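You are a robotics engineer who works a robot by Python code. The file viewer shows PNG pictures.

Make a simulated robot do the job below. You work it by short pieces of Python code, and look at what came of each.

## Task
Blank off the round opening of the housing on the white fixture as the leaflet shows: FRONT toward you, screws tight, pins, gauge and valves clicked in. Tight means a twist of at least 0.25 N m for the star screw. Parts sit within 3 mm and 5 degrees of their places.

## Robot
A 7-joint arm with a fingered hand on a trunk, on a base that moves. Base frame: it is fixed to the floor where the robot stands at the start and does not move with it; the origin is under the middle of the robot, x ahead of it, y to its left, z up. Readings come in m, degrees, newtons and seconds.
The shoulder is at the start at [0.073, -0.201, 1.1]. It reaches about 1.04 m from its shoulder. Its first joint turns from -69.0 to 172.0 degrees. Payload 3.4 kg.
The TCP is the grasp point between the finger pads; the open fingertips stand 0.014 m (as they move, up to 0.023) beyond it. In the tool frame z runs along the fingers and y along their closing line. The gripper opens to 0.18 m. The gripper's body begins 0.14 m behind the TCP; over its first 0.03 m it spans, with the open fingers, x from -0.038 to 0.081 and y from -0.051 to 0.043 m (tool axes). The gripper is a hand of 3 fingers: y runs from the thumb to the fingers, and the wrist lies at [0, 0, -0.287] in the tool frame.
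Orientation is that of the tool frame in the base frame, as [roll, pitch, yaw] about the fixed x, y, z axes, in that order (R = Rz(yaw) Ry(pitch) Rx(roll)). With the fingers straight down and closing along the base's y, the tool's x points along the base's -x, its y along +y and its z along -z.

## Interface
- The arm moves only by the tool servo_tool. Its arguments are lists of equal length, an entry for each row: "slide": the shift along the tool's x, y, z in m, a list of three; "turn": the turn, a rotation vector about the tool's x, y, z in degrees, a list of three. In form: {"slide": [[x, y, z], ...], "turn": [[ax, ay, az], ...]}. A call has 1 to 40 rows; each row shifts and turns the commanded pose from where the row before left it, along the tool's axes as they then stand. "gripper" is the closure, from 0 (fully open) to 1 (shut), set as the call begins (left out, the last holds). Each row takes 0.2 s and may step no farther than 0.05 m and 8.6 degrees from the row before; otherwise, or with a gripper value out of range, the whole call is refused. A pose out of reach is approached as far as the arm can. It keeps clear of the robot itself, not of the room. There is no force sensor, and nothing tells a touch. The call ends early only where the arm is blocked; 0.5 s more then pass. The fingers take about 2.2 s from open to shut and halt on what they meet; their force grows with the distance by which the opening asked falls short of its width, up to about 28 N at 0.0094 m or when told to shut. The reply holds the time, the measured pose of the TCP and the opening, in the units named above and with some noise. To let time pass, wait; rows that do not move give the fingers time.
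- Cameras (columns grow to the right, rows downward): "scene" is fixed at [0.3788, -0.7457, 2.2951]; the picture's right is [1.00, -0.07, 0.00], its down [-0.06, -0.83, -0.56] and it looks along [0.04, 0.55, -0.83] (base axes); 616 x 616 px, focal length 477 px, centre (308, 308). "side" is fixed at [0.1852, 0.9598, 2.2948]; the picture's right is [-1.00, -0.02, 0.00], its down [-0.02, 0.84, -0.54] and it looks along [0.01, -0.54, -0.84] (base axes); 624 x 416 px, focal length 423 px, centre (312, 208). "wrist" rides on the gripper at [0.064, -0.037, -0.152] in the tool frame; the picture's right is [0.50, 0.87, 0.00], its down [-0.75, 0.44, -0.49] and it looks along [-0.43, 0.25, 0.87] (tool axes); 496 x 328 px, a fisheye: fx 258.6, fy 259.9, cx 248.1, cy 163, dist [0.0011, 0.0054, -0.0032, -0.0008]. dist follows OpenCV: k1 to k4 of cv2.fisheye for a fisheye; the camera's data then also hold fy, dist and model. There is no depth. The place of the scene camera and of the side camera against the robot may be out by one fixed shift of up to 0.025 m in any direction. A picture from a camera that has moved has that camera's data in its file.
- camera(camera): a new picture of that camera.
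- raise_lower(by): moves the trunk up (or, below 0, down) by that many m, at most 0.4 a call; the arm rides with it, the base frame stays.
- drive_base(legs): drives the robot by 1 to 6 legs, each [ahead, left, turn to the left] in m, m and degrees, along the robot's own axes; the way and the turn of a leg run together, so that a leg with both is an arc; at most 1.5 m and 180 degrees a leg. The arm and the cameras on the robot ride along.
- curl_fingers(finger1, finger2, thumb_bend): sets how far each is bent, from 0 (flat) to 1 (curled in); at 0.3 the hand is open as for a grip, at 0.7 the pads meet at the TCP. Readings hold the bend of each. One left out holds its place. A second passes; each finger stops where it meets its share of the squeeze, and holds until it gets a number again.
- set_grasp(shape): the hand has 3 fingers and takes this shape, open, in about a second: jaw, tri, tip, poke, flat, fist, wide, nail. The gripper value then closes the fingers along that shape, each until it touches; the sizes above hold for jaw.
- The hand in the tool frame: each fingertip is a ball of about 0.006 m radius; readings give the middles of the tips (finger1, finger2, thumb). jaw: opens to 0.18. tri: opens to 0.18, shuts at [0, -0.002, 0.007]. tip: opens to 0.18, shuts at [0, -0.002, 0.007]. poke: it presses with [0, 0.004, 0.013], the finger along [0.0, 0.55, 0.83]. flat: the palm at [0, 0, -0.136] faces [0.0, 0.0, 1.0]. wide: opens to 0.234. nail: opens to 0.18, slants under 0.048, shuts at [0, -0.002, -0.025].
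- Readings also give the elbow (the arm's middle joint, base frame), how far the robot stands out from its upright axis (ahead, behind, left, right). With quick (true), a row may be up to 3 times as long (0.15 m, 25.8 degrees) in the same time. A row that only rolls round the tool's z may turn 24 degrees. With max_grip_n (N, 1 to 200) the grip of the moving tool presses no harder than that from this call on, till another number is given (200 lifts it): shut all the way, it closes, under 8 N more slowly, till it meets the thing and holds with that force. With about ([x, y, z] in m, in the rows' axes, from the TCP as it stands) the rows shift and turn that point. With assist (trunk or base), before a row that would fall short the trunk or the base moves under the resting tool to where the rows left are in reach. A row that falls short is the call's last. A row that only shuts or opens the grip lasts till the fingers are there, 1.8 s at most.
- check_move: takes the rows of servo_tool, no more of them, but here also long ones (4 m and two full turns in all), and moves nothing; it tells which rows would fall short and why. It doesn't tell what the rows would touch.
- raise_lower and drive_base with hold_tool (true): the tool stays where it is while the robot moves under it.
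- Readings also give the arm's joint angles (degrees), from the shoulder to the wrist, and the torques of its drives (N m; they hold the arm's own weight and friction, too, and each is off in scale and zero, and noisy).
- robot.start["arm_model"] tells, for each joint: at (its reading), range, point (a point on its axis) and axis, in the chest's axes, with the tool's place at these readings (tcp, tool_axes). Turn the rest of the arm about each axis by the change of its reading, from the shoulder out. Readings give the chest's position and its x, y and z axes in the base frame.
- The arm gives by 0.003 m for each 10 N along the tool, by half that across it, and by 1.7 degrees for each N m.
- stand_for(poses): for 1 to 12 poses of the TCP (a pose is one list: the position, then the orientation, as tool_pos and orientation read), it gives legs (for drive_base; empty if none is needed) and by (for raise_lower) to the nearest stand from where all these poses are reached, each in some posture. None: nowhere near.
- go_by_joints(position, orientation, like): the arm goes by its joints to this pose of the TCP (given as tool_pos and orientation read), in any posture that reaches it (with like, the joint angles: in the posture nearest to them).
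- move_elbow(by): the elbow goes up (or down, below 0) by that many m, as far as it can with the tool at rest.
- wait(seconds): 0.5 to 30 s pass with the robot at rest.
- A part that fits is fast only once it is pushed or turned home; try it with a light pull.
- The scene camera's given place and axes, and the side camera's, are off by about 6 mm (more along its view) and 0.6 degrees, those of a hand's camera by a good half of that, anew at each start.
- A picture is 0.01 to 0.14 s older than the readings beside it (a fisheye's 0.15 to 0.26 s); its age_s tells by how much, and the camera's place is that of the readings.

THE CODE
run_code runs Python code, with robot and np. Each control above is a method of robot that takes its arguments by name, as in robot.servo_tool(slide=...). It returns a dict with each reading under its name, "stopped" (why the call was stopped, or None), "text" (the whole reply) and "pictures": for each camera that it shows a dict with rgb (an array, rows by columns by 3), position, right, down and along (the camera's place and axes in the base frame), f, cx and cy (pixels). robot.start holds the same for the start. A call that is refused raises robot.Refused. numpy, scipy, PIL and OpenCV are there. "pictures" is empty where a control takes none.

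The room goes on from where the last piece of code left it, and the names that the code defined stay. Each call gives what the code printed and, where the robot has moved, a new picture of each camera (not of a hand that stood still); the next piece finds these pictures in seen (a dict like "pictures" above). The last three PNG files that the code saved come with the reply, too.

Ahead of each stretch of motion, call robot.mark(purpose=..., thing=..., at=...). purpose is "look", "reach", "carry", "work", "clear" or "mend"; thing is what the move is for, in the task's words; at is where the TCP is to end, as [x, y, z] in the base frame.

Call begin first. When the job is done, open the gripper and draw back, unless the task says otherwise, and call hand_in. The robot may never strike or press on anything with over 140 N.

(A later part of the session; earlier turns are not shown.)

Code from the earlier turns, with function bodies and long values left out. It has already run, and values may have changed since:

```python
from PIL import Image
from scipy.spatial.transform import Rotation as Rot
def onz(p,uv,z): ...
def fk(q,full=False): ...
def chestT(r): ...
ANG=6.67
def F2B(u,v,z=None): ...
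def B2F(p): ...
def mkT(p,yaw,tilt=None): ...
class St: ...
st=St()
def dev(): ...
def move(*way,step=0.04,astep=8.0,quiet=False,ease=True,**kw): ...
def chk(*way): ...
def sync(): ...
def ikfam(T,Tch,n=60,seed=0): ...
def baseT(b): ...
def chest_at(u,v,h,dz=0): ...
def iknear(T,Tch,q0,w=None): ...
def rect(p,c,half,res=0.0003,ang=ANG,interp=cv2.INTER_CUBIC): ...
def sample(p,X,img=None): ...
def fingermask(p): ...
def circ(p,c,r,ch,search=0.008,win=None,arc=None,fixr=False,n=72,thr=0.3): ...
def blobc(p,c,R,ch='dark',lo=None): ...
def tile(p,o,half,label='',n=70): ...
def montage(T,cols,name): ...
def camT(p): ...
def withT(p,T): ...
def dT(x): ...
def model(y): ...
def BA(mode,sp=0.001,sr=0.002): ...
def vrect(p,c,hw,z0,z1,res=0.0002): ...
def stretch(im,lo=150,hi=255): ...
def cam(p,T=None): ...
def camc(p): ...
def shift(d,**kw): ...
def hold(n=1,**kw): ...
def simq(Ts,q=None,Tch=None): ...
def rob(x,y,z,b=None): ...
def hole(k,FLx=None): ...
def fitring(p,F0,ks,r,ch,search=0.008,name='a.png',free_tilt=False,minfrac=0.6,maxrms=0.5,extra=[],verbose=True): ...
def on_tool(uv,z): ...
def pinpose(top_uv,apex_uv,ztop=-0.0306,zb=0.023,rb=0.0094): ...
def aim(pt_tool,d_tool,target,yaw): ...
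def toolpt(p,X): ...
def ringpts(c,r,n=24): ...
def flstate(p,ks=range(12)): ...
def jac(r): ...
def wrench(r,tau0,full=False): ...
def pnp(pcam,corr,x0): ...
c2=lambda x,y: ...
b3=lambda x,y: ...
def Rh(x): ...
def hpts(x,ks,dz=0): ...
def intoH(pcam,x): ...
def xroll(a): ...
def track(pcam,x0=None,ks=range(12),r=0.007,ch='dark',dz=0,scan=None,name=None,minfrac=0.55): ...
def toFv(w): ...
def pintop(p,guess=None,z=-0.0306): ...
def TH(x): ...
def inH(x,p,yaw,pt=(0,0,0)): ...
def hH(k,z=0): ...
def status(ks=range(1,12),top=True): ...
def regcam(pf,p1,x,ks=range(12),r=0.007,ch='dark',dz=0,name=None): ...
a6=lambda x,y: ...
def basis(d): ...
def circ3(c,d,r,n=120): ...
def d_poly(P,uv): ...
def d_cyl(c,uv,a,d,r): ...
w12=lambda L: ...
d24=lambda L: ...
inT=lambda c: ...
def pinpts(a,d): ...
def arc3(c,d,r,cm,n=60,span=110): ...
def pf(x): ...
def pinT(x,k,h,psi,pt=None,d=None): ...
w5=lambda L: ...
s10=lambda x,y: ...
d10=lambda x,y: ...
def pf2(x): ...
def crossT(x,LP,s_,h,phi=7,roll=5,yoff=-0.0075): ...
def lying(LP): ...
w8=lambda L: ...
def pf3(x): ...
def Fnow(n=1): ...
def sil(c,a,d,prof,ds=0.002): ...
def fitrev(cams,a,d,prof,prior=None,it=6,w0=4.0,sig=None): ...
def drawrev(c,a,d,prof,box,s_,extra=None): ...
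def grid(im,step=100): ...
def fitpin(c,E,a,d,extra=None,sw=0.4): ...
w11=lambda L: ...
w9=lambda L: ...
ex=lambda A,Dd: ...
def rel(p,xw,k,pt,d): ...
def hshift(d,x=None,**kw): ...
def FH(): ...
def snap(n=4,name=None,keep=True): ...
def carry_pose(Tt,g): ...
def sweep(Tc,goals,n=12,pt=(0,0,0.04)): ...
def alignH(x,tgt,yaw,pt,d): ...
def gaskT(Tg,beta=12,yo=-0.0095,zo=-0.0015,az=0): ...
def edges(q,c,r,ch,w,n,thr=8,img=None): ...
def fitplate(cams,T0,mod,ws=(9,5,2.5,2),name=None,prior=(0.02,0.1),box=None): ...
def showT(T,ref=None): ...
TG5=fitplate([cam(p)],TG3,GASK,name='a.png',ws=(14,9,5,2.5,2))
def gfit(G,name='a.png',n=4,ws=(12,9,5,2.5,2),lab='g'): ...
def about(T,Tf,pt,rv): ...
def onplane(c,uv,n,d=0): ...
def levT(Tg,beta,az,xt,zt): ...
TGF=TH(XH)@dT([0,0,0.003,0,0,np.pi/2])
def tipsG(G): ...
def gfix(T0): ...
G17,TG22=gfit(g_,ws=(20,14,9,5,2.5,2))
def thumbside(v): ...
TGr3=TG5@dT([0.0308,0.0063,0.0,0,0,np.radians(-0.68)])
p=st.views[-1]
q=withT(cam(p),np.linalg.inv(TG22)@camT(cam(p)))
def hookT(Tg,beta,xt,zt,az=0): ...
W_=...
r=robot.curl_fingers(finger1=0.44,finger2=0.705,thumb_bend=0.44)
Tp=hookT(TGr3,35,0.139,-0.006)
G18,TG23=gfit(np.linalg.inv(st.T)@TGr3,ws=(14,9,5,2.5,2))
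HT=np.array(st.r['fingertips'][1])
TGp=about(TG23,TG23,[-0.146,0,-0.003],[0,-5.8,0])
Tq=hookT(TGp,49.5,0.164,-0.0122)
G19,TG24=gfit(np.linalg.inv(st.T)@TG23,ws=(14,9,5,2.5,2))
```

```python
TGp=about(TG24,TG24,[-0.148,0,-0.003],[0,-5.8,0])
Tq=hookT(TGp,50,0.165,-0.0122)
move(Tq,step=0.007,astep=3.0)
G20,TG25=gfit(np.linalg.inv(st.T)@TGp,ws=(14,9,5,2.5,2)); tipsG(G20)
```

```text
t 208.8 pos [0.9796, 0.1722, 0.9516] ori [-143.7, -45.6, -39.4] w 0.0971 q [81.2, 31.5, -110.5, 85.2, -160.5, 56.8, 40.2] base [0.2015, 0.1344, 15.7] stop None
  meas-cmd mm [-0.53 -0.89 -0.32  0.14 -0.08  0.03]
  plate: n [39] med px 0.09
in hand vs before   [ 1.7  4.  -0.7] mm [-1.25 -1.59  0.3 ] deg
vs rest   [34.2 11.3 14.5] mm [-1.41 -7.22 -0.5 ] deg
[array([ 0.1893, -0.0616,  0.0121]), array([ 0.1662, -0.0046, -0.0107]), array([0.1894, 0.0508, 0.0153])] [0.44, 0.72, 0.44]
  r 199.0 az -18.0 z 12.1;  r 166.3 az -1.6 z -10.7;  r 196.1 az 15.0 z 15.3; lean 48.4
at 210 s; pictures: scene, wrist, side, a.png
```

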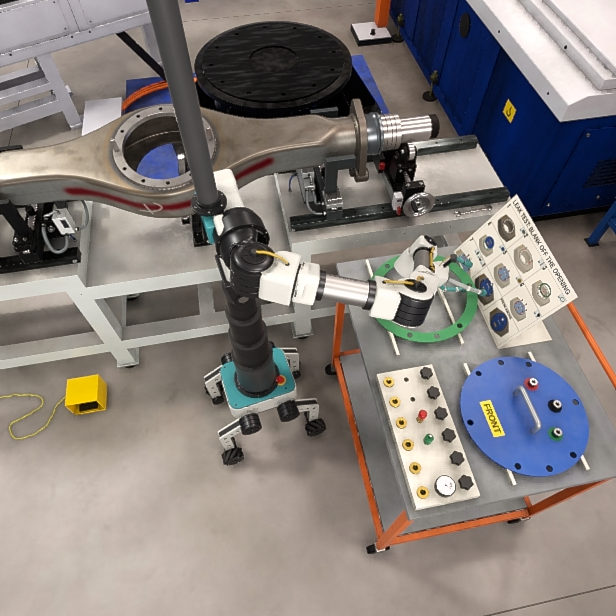

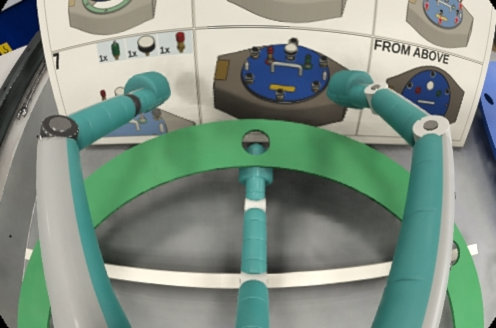

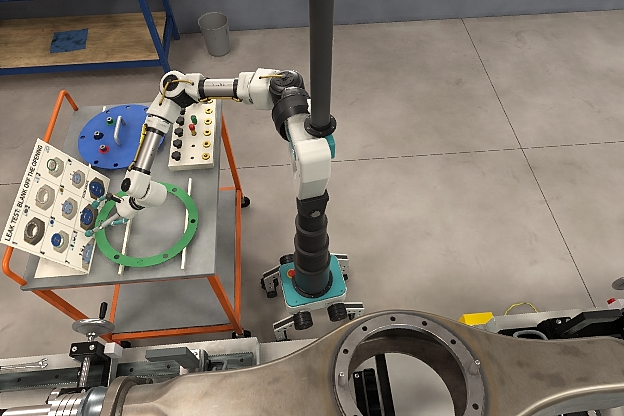

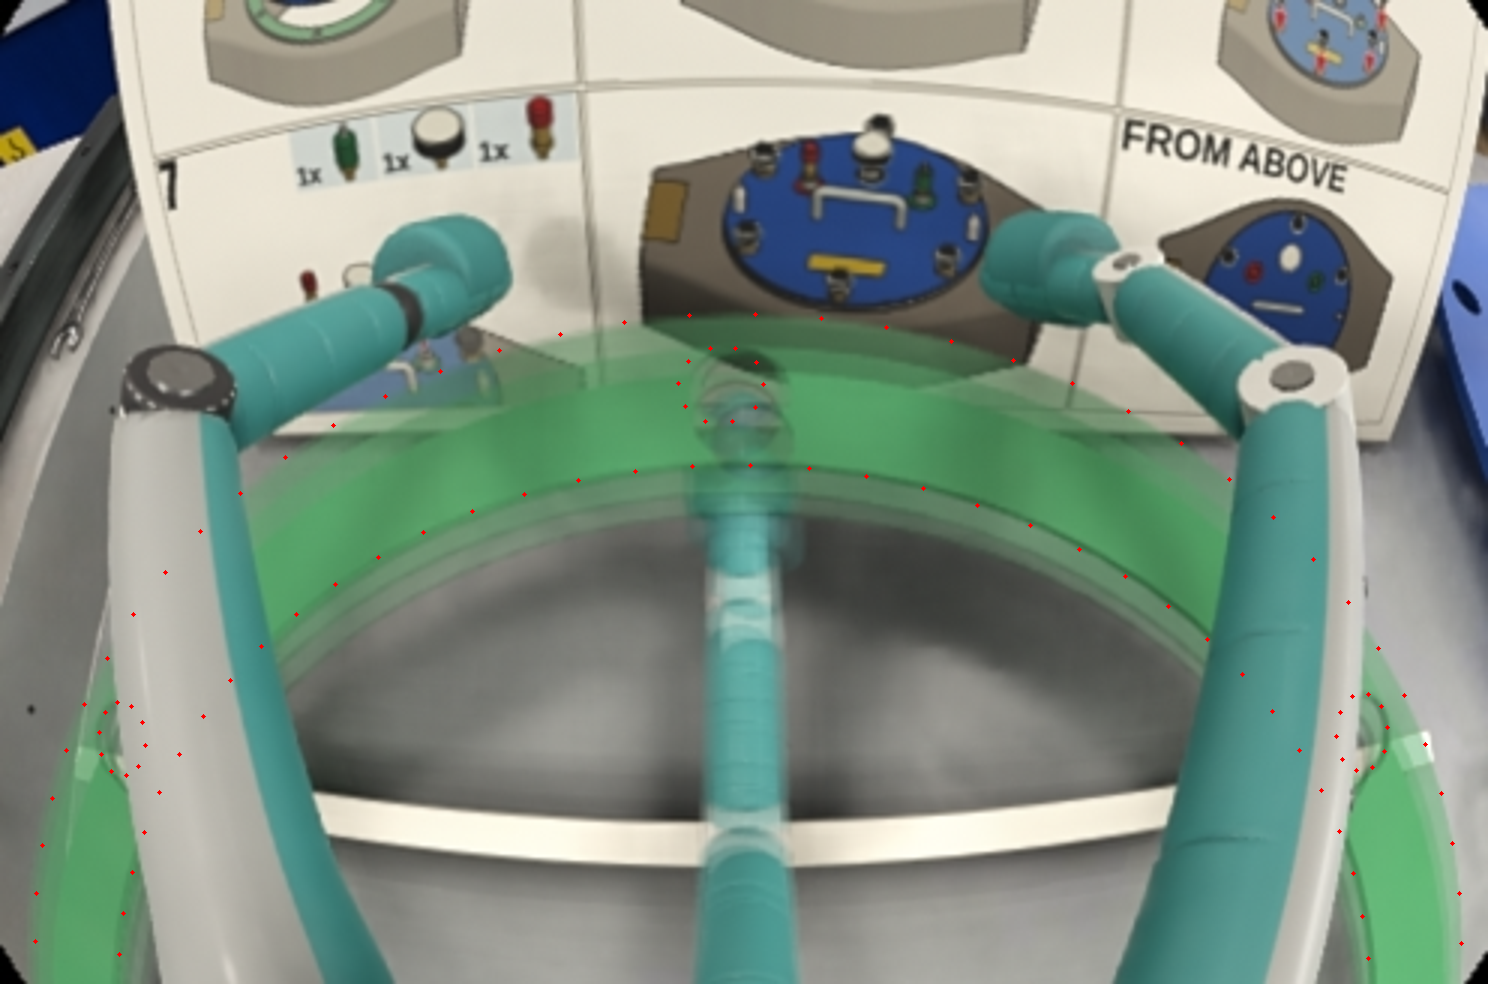

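```python
tl=[]
for i in range(6):
    r=robot.camera(camera='wrist'); print(r['time_s'],r['bend'],r['fingertips'][1]); tl.append(np.asarray(Image.fromarray(r['pictures']['wrist']['rgb'][90:250,170:330]).resize((400,400),Image.BICUBIC)))
st.r={**st.r,**{k:v for k,v in r.items() if k not in('pictures',)}}
montage(tl,3,'a.png')
```

```text
Traceback (most recent call last):
  File "code110", line 4, in <module>
    r=robot.camera(camera='wrist'); print(r['time_s'],r['bend'],r['fingertips'][1]); tl.append(np.asarray(Image.fromarray(r['pictures']['wrist']['rgb'][90:250,170:330]).resize((400,400),Image.BICUBIC)))
                                          ~^^^^^^^^^^
KeyError: 'time_s'
at 210 s; pictures: none, as the robot has not moved
```

```python
tl=[]
for i in range(6):
    r=robot.camera(camera='wrist'); tl.append(np.asarray(Image.fromarray(r['pictures']['wrist']['rgb'][90:250,170:330]).resize((400,400),Image.BICUBIC)))
print({k:v for k,v in r.items() if k!='pictures'})
montage(tl,3,'a.png'); print(st.r['text'])
```

```text
{'stopped': None, 'text': 'taken', 'taken': ''}
time_s: 208.8
tool_pos: [0.9796, 0.1722, 0.9516]
orientation: [-143.7, -45.6, -39.4]
grip_width: 0.0971
shape: fingers
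bend: [0.44, 0.72, 0.44]
fingertips: [[0.0562, 0.0322, 0.0074], [-0.001, 0.0001, 0.0059], [0.0002, -0.0653, 0.0065]]
joint angles: [81.2, 31.5, -110.5, 85.2, -160.5, 56.8, 40.2]
joint torques: [28.08, 0.11, 10.12, 0.28, -0.47, 0.25, 0.07]
elbow: [0.6479, -0.1293, 1.3297]
joints allow a turn about the tool's z of: [140.0, -240.0]
trunk travel left (down, up): [-0.498, 0.045]
robot x, y, heading: [0.2015, 0.1344, 15.7]
stands out: [0.805, 0.29, 0.269, 0.464]
chest position: [0.2058, 0.132, 1.3913]
chest axes: [[0.9628, 0.2703, -0.0047], [-0.2703, 0.9628, 0.0037], [0.0055, -0.0023, 1.0]]
at 210 s; pictures: a.png
```

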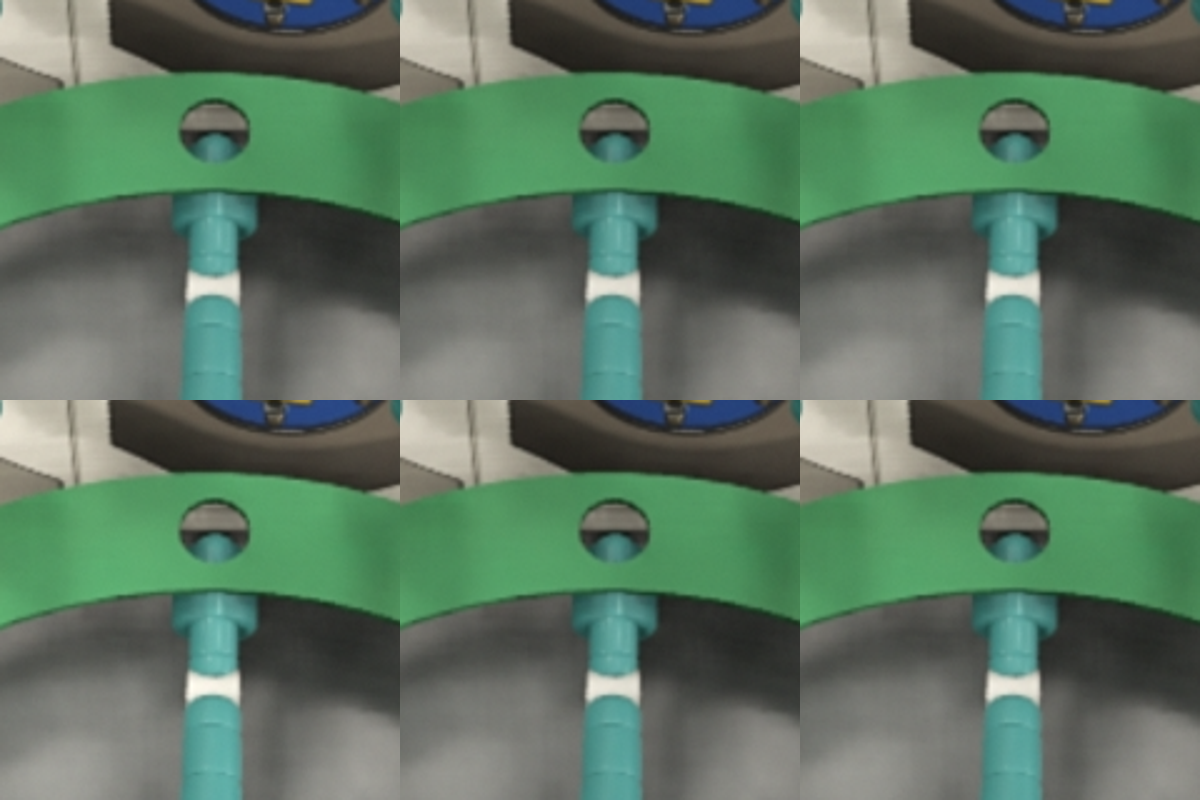

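```python
r=robot.wait(seconds=0.5); st.r=r; print(r['time_s'],r['bend'],r['fingertips'])
G20,TG25=gfit(np.linalg.inv(st.T)@TGp,n=2,ws=(20,14,9,5,2.5,2)); tipsG(G20)
```

```text
210.3 [0.44, 0.68, 0.44] [[0.0562, 0.0322, 0.0074], [-0.0055, 0.01, 0.0104], [0.0002, -0.0653, 0.0065]]
  plate: n [188] med px 0.19
in hand vs before   [ 0.1 -3.  -3.4] mm [ 0.15  0.42 -0.88] deg
vs rest   [32.7  4.5 11.8] mm [-0.01 -5.16 -1.68] deg
[array([ 0.1914, -0.0503,  0.0229]), array([ 0.166 , -0.0007, -0.0118]), array([0.1892, 0.0621, 0.0234])] [0.44, 0.68, 0.44]
  r 197.9 az -14.7 z 22.9;  r 166.0 az -0.2 z -11.8;  r 199.1 az 18.2 z 23.4; lean 50.4
at 210 s; pictures: scene, wrist, side, a.png
```

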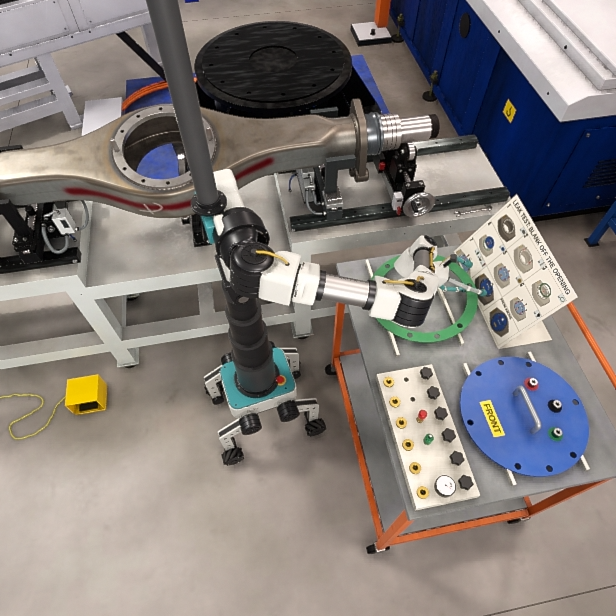

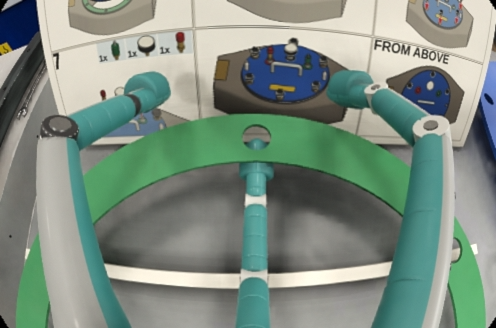

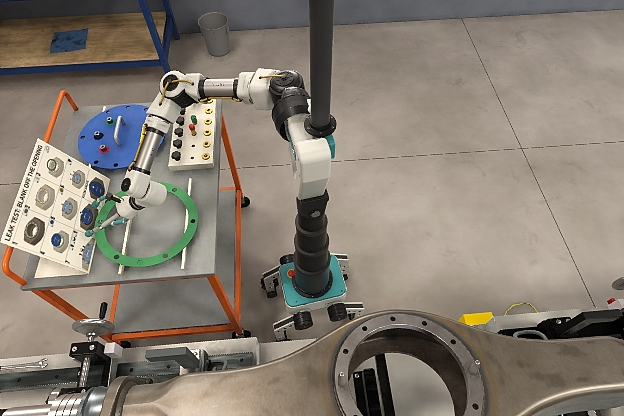

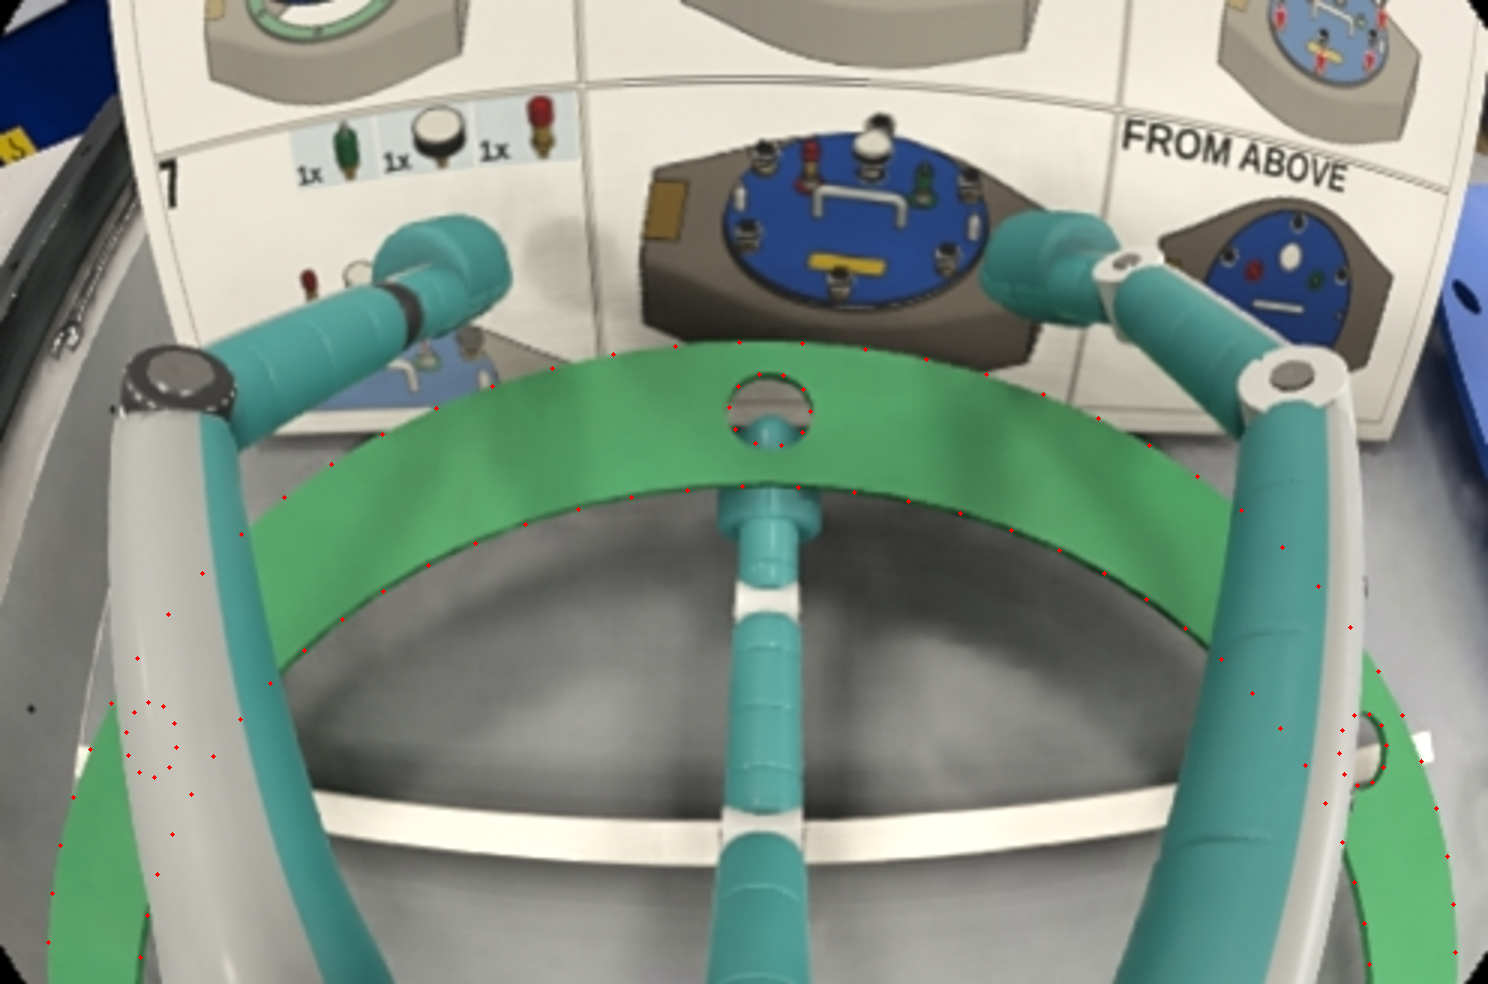

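```python
robot.mark(purpose='mend',thing='gasket',at=list(map(float,st.T[:3,3])))
r=robot.curl_fingers(finger1=0.625,finger2=0.705,thumb_bend=0.625); st.r=r; print(r['time_s'],r['bend'],r['fingertips'])
r=robot.wait(seconds=0.5); st.r=r; print(r['time_s'],r['bend'],r['fingertips'])
G21,TG26=gfit(G20,n=1,ws=(20,14,9,5,2.5,2)); tipsG(G21)
TFx=gfix(TG26)
```

```text
211.7 [0.66, 0.68, 0.66] [[0.0122, 0.0082, 0.006], [-0.0048, 0.0126, 0.0088], [0.0004, -0.0149, 0.0065]]
212.3 [0.62, 0.71, 0.62] [[0.022, 0.0123, 0.0074], [-0.0066, -0.0022, 0.0067], [-0.0004, -0.024, 0.0071]]
  plate: n [180] med px 0.21
in hand vs before   [-10.4   7.8   0. ] mm [-0.16 -0.75  2.72] deg
vs rest   [22.6 12.4 10.8] mm [-0.25 -5.96  1.1 ] deg
[array([ 0.1875, -0.0329,  0.0051]), array([ 0.1765, -0.0057, -0.0078]), array([0.1878, 0.0097, 0.0043])] [0.62, 0.71, 0.62]
  r 190.4 az -10.0 z 5.1;  r 176.6 az -1.8 z -7.8;  r 188.1 az 3.0 z 4.3; lean 49.7
  plate: n [195, 238] med px 0.11
   [23.7  8.7 14. ] mm [ 0.17 -5.45  1.21] deg
height over near rail mm 0.7
at 212 s; pictures: scene, wrist, side, a.png
```

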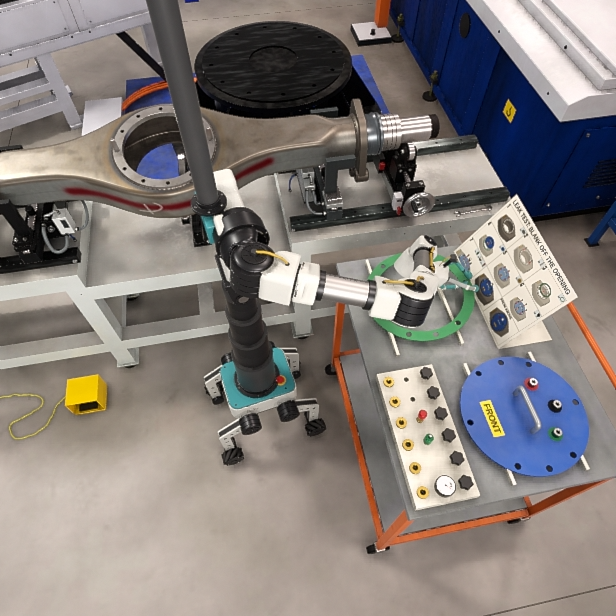

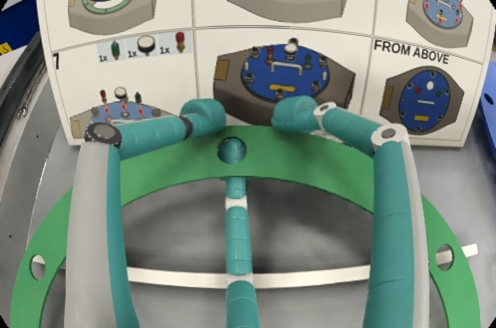

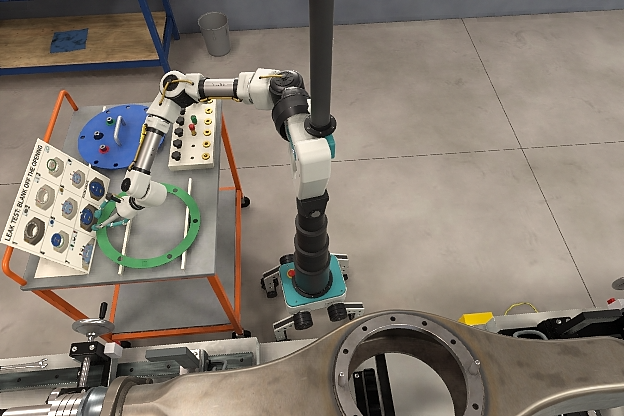

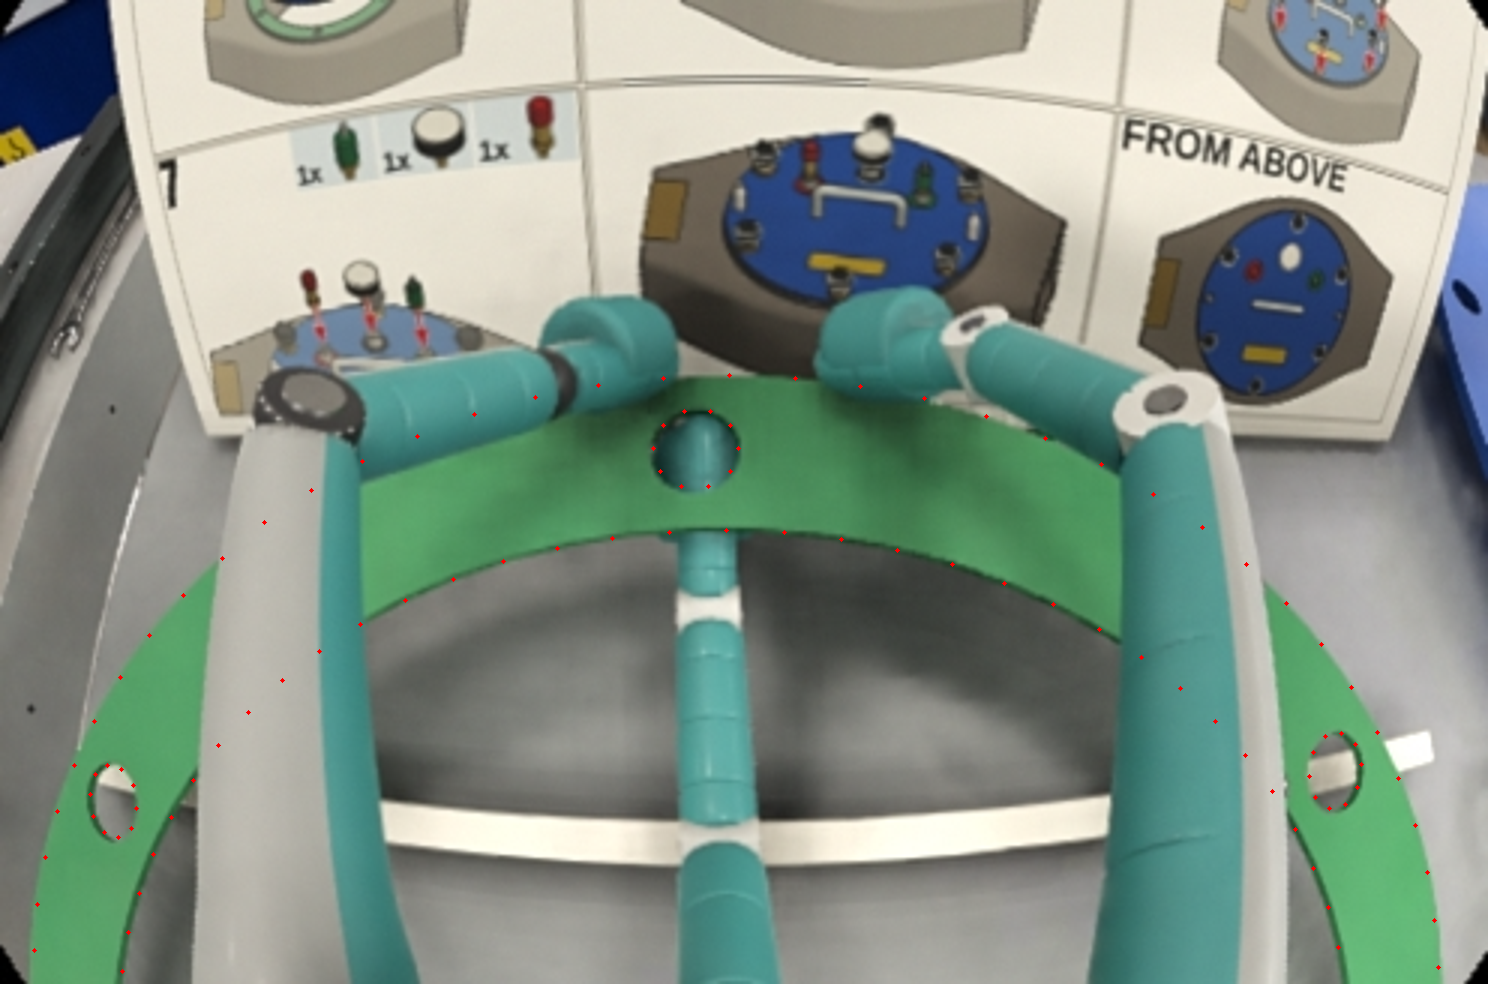

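```python
def HTr(rho): return np.array([-0.866*rho,0.5*rho,0.007])
HT=HTr(0.022)
TGr4=TG5@dT([0.0236,0.0100,0,0,0,np.radians(0.6)])
TGp=about(TGr4,TGr4,[-0.138,0,-0.003],[0,-5.4,0])
W_=[hookT(TGp,42,0.166,-0.016,az=-3),hookT(TGr4,37,0.152,-0.0148,az=-3)]
for az in (-8,8):
    TGq=about(TGr4,TGr4,[-0.138,0,-0.003],[0,-6.5,0]); print(az,np.round(simq([hookT(TGr4,37,0.16,-0.0148,az=az),hookT(TGq,52,0.166,-0.012,az=az)]),1))
robot.mark(purpose='mend',thing='gasket',at=list(map(float,W_[-1][:3,3])))
move(*W_,step=0.008,astep=4.0,ease=False,gripper=0.813,max_grip_n=14)
print(st.r['shape'],st.r['bend'],st.r['fingertips'])
G22,TG27=gfit(np.linalg.inv(st.T)@TGr4,n=2,ws=(20,14,9,5,2.5,2)); tipsG(G22)
```

```text
-8 [[  80.3   29.8 -103.9   69.6 -130.4   54.    16.1    0.     0.6   -0.9    1.3]
 [  78.3   32.5 -105.3   87.5 -164.    65.3   42.5    0.     0.6   -0.9    1.3]]
8 [[  81.    29.6 -105.8   69.1 -125.1   43.8    0.9    0.     0.6   -0.9    1.3]
 [  91.    26.9 -125.7   88.5 -164.    50.6   51.     0.     0.6   -0.9    1.4]]
t 214.2 pos [0.9739, 0.1701, 0.9281] ori [-159.2, -31.4, -31.4] w 0.0267 q [83.8, 29.1, -110.5, 71.4, -127.9, 49.5, 16.1] base [0.2015, 0.1344, 15.7] stop None
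  meas-cmd mm [ 0.73 -0.33  1.14 -0.08 -0.04 -0.14]
jaw [0.62, 0.69, 0.63] [[0.0216, 0.0114, 0.0081], [-0.0112, 0.0001, 0.0074], [0.0012, -0.0247, 0.0082]]
  plate: n [153] med px 0.12
in hand vs before   [-10.4  -0.6   2.5] mm [-0.09 -0.77 -0.15] deg
vs rest   [13.2  9.7  2.4] mm [-0.17 -0.8   0.31] deg
[array([ 0.1898, -0.029 ,  0.0003]), array([ 0.1723, -0.0019, -0.0126]), array([0.1922, 0.0124, 0.0004])] [0.62, 0.69, 0.63]
  r 192.0 az -8.7 z 0.3;  r 172.4 az -0.6 z -12.6;  r 192.6 az 3.7 z 0.4; lean 36.2
at 214 s; pictures: scene, wrist, side, a.png
```

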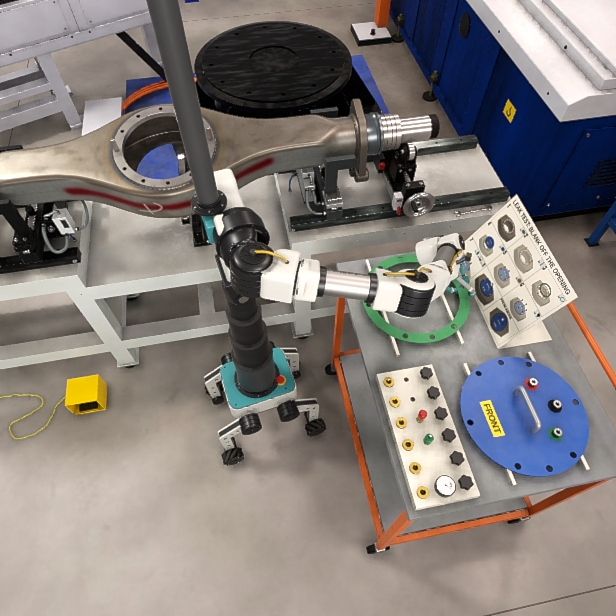

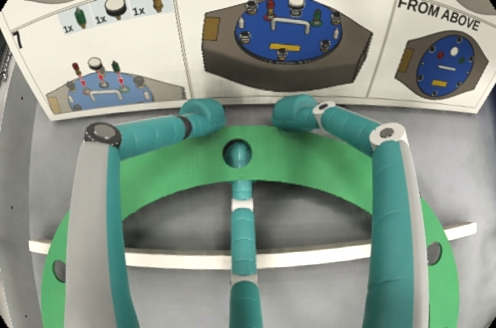

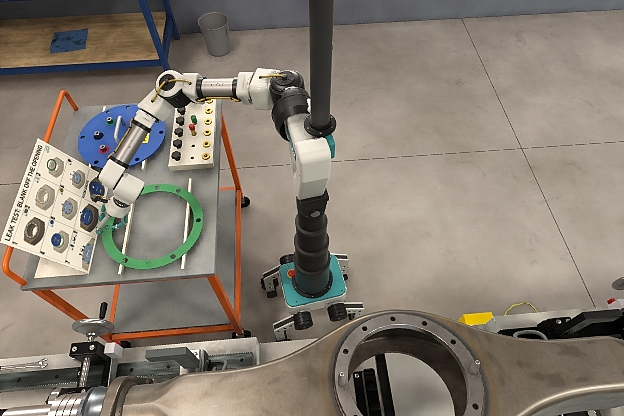

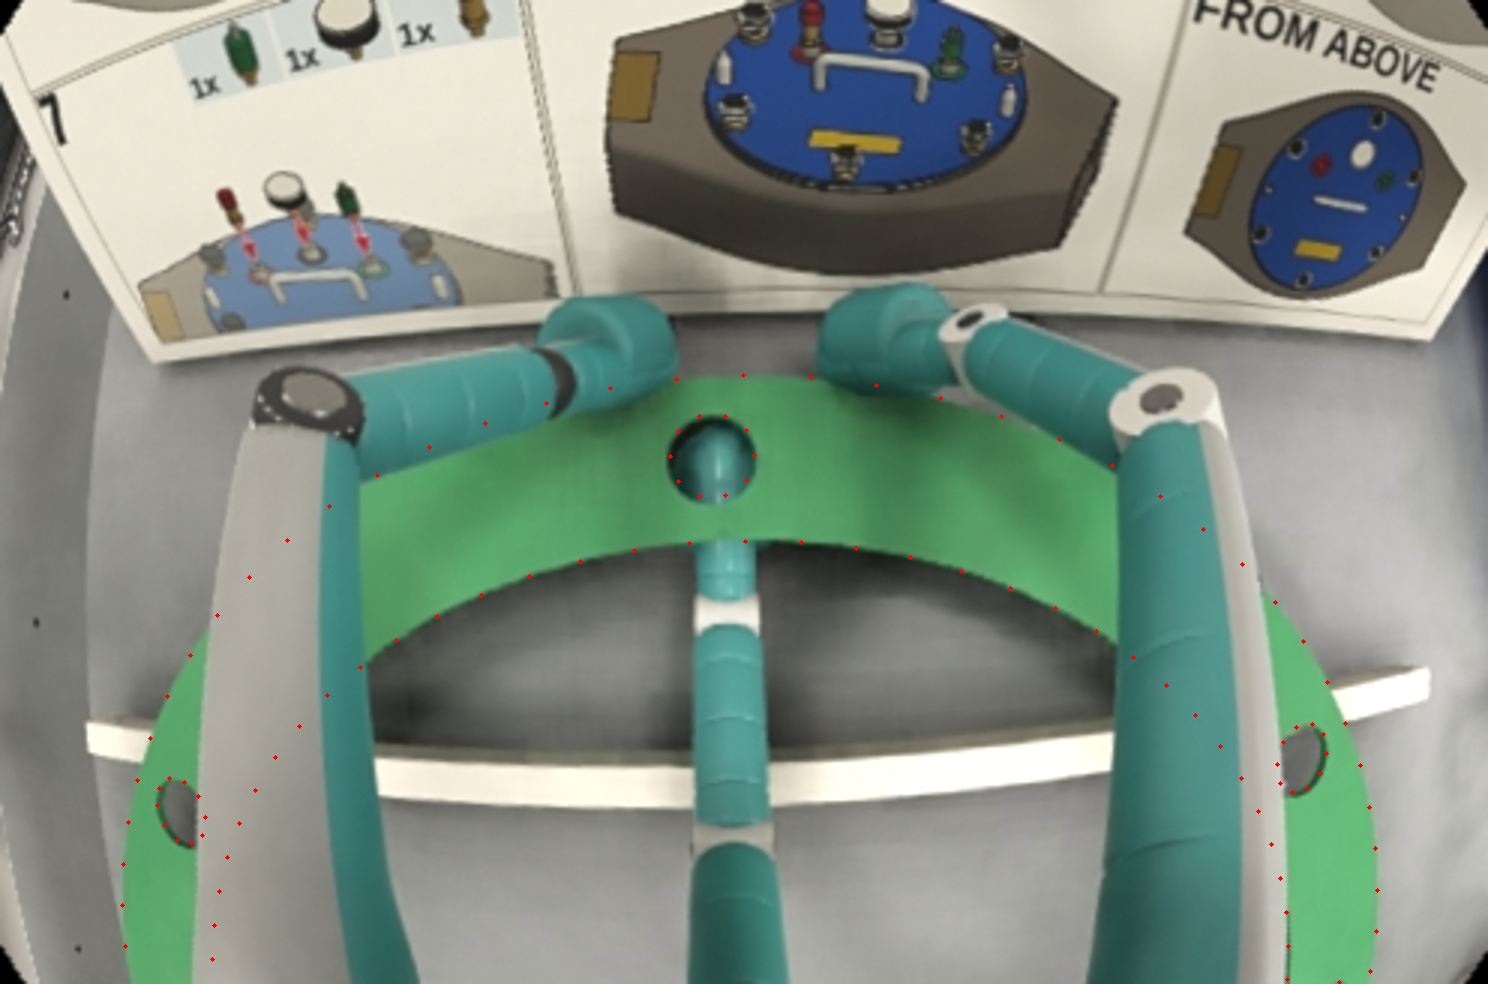

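```python
print(np.round(toFv(Fnow()),1))
HT=HTr(0.027)
TGr5=TG5@dT([0.0132,0.0097,0,0,0,np.radians(0.3)])
T1=hookT(TGr5,37,0.153,-0.0148,az=-3.2)
move(T1,T1,step=0.008,ease=False,gripper=0.76); hold(1,quiet=True)
print(st.r['shape'],st.r['bend'],st.r['fingertips'],np.round(toFv(Fnow()),1))
G23,TG28=gfit(np.linalg.inv(st.T)@TGr5,n=2,ws=(20,14,9,5,2.5,2)); tipsG(G23)
```

```text
[ 1.2  0.4 -1.7]
t 215.3 pos [0.9696, 0.1679, 0.9329] ori [-159.2, -31.4, -31.9] w 0.0466 q [84.8, 29.4, -111.5, 72.8, -127.8, 49.9, 17.6] base [0.2016, 0.1345, 15.7] stop None
  meas-cmd mm [ 1.62  0.14  2.94 -0.08 -0.04 -0.14]
jaw [0.6, 0.6, 0.6] [[0.024, 0.0144, 0.007], [-0.025, 0.0147, 0.0093], [-0.0002, -0.0278, 0.0069]] [-0.   0.2  2.3]
  plate: n [157] med px 0.09
in hand vs before   [-6.2 -2.9 -1.2] mm [-0.2   0.22 -1.07] deg
vs rest   [ 6.9  6.6 -0.3] mm [-0.23  0.53 -0.71] deg
[array([ 0.1905, -0.0283,  0.0115]), array([ 0.1589, -0.0028, -0.016 ]), array([0.1924, 0.0203, 0.0118])] [0.6, 0.6, 0.6]
  r 192.6 az -8.5 z 11.5;  r 158.9 az -1.0 z -16.0;  r 193.4 az 6.0 z 11.8; lean 37.2
at 216 s; pictures: scene, wrist, side, a.png
```

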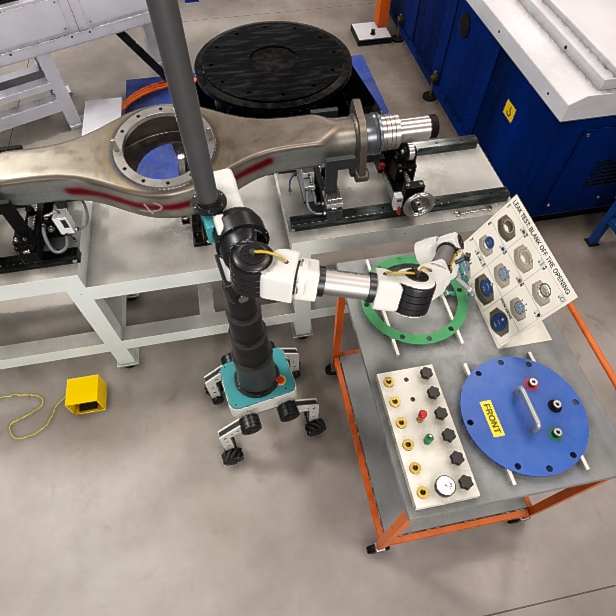

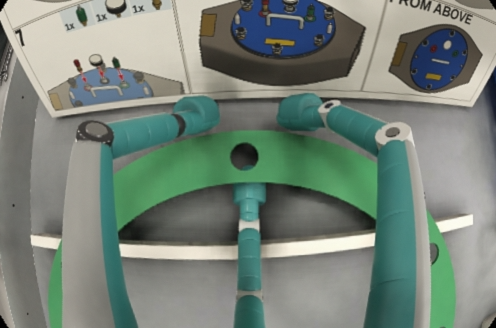

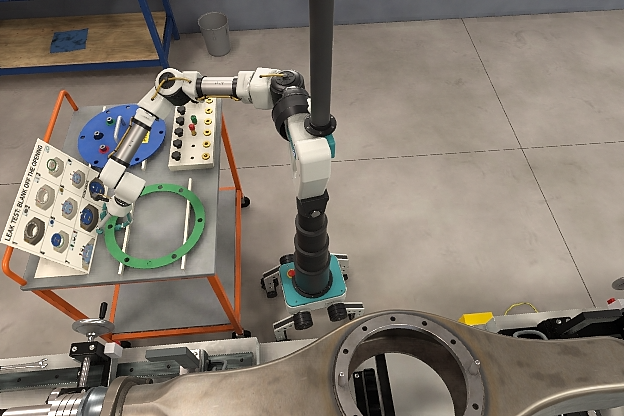

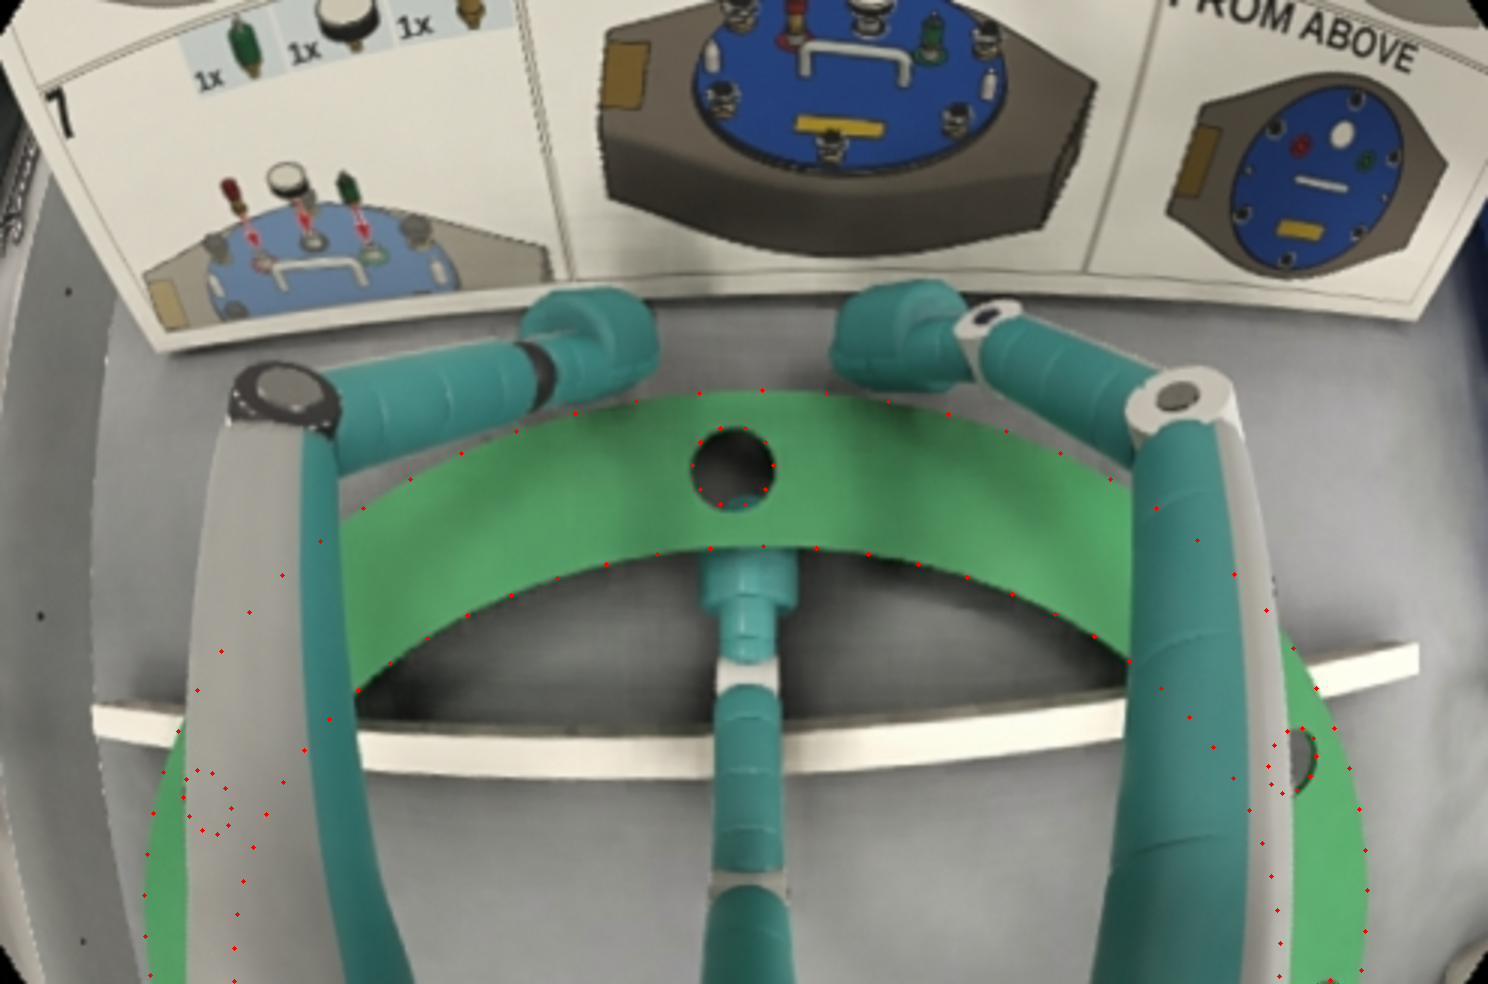

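```python
TGr6=TG5@dT([0.0069,0.0066,0,0,0,np.radians(-0.7)])
HT=HTr(0.0225)
W_=[hookT(TGr6,37.5,0.153,-0.0130,az=-2),hookT(TGr6,38.5,0.152,-0.0140,az=-8.5),hookT(TGr6,39,0.159,-0.0146,az=-9)]
robot.mark(purpose='mend',thing='gasket',at=list(map(float,W_[-1][:3,3])))
HT=HTr(0.028); Tb_=hookT(TGr6,37,0.151,-0.0140,az=-1.5); HT=HTr(0.0225)
move(Tb_,step=0.008,ease=False,quiet=True)
move(*W_[1:],step=0.007,astep=3,ease=False,gripper=0.81)
print(st.r['shape'],st.r['bend'],st.r['fingertips'],np.round(toFv(Fnow()),1))
G24,TG29=gfit(np.linalg.inv(st.T)@TGr6,n=2,ws=(20,14,9,5,2.5,2)); tipsG(G24)
```

```text
t 218.7 pos [0.9649, 0.1446, 0.9305] ori [-158.0, -32.4, -39.2] w 0.0333 q [84.3, 30.3, -111.1, 75.2, -132.0, 54.8, 26.4] base [0.2015, 0.1345, 15.7] stop None
  meas-cmd mm [0.79 0.97 2.67 0.17 0.53 0.  ]
jaw [0.62, 0.62, 0.63] [[0.0212, 0.0122, 0.0065], [-0.021, 0.0103, 0.0087], [-0.0001, -0.0232, 0.0074]] [0.9 2.7 6.1]
  plate: n [187] med px 0.22
in hand vs before   [  1.  -10.2  -4.7] mm [-0.45 -0.61 -3.45] deg
vs rest   [ 7.7 -3.6 -3.1] mm [-0.24 -0.1  -4.15] deg
[array([ 0.1813, -0.029 ,  0.0102]), array([ 0.1571, -0.0036, -0.0135]), array([0.1852, 0.0122, 0.0093])] [0.62, 0.62, 0.63]
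  r 183.6 az -9.1 z 10.2;  r 157.1 az -1.3 z -13.5;  r 185.6 az 3.8 z 9.3; lean 38.3
at 219 s; pictures: scene, wrist, side, a.png
```

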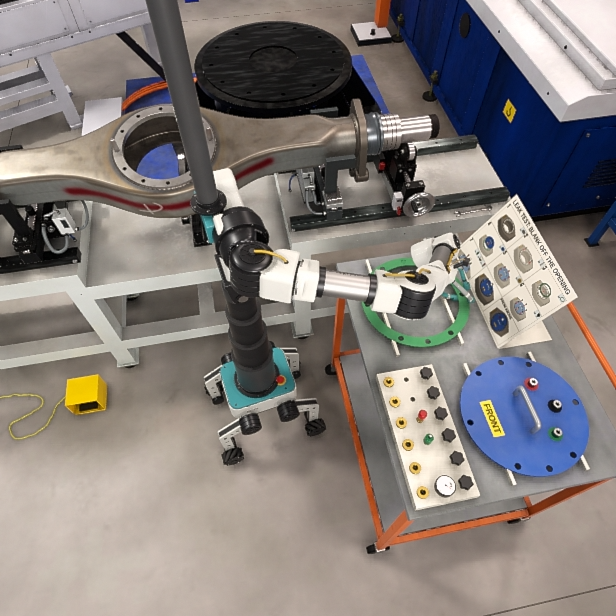

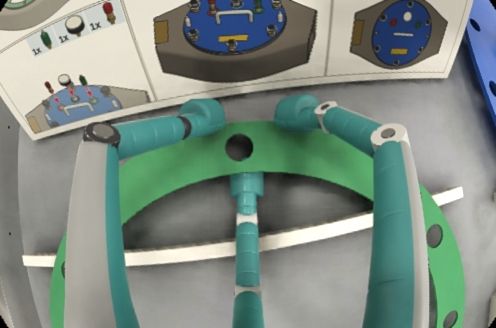

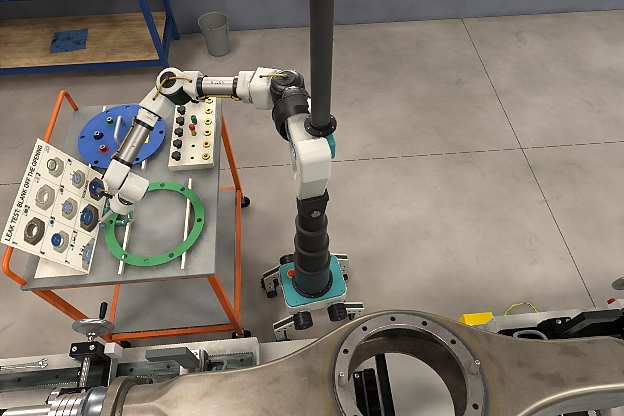

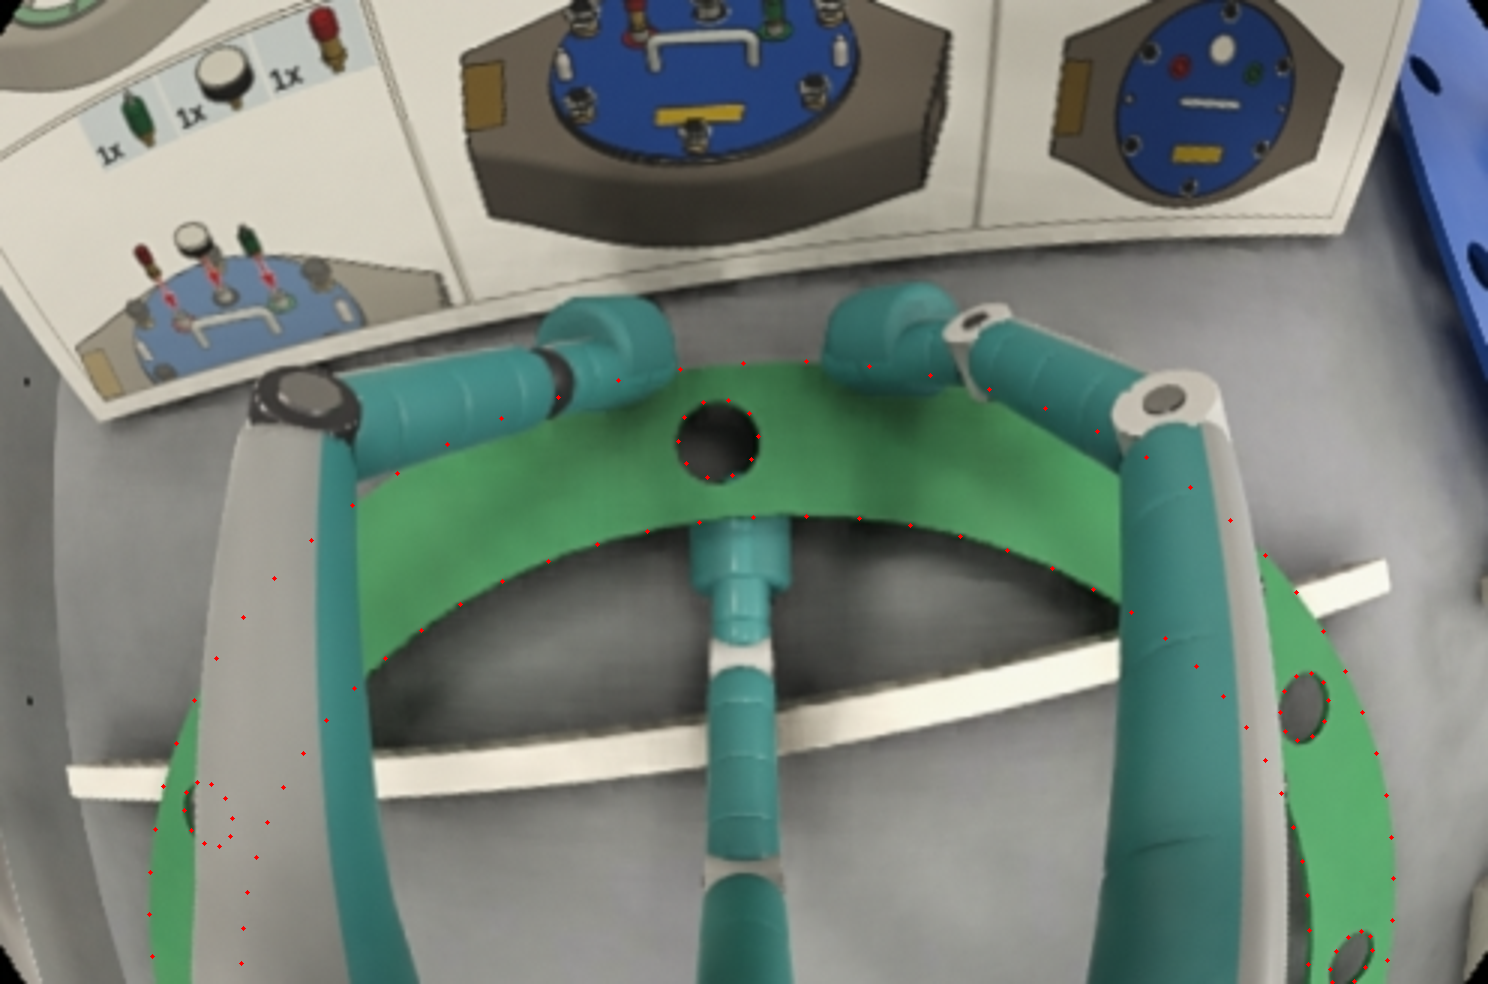

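```python
TGr7=TG5@dT([0.0077,-0.0036,0,0,0,np.radians(-4.15)])
HT=HTr(0.0235)
W_=[hookT(TGr7,35,0.150,-0.0115,az=-2.7),hookT(TGr7,34,0.139,-0.0050,az=-3),hookT(TGr7,34,0.139,-0.0050,az=-9.5)]
robot.mark(purpose='mend',thing='gasket',at=list(map(float,W_[-1][:3,3])))
move(*W_,step=0.007,astep=3,ease=False)
print(st.r['shape'],st.r['bend'],st.r['fingertips'],np.round(toFv(Fnow()),1))
G25,TG30=gfit(np.linalg.inv(st.T)@TGr7,n=2,ws=(20,14,9,5,2.5,2)); tipsG(G25)
```

```text
t 220.6 pos [0.9467, 0.1228, 0.9376] ori [-161.5, -28.7, -41.5] w 0.0338 q [85.5, 32.7, -110.3, 77.0, -125.9, 58.3, 24.5] base [0.2015, 0.1345, 15.7] stop None
  meas-cmd mm [-1.12 -0.96  0.9  -0.11  0.3  -0.15]
jaw [0.62, 0.61, 0.63] [[0.0212, 0.0122, 0.0065], [-0.0226, 0.0134, 0.008], [-0.0001, -0.0232, 0.0074]] [0.6 1.5 0.5]
  plate: n [153] med px 0.08
in hand vs before   [ 0.7  1.2 -1.3] mm [-0.08 -0.05 -0.37] deg
vs rest   [ 8.5 -2.1 -0.5] mm [-0.17  0.26 -4.67] deg
[array([ 0.1622, -0.0488,  0.0165]), array([ 0.1348, -0.0233, -0.0063]), array([ 0.1686, -0.008 ,  0.0154])] [0.62, 0.61, 0.63]
  r 169.4 az -16.8 z 16.5;  r 136.7 az -9.8 z -6.3;  r 168.8 az -2.7 z 15.4; lean 33.9
at 221 s; pictures: scene, wrist, side, a.png
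```

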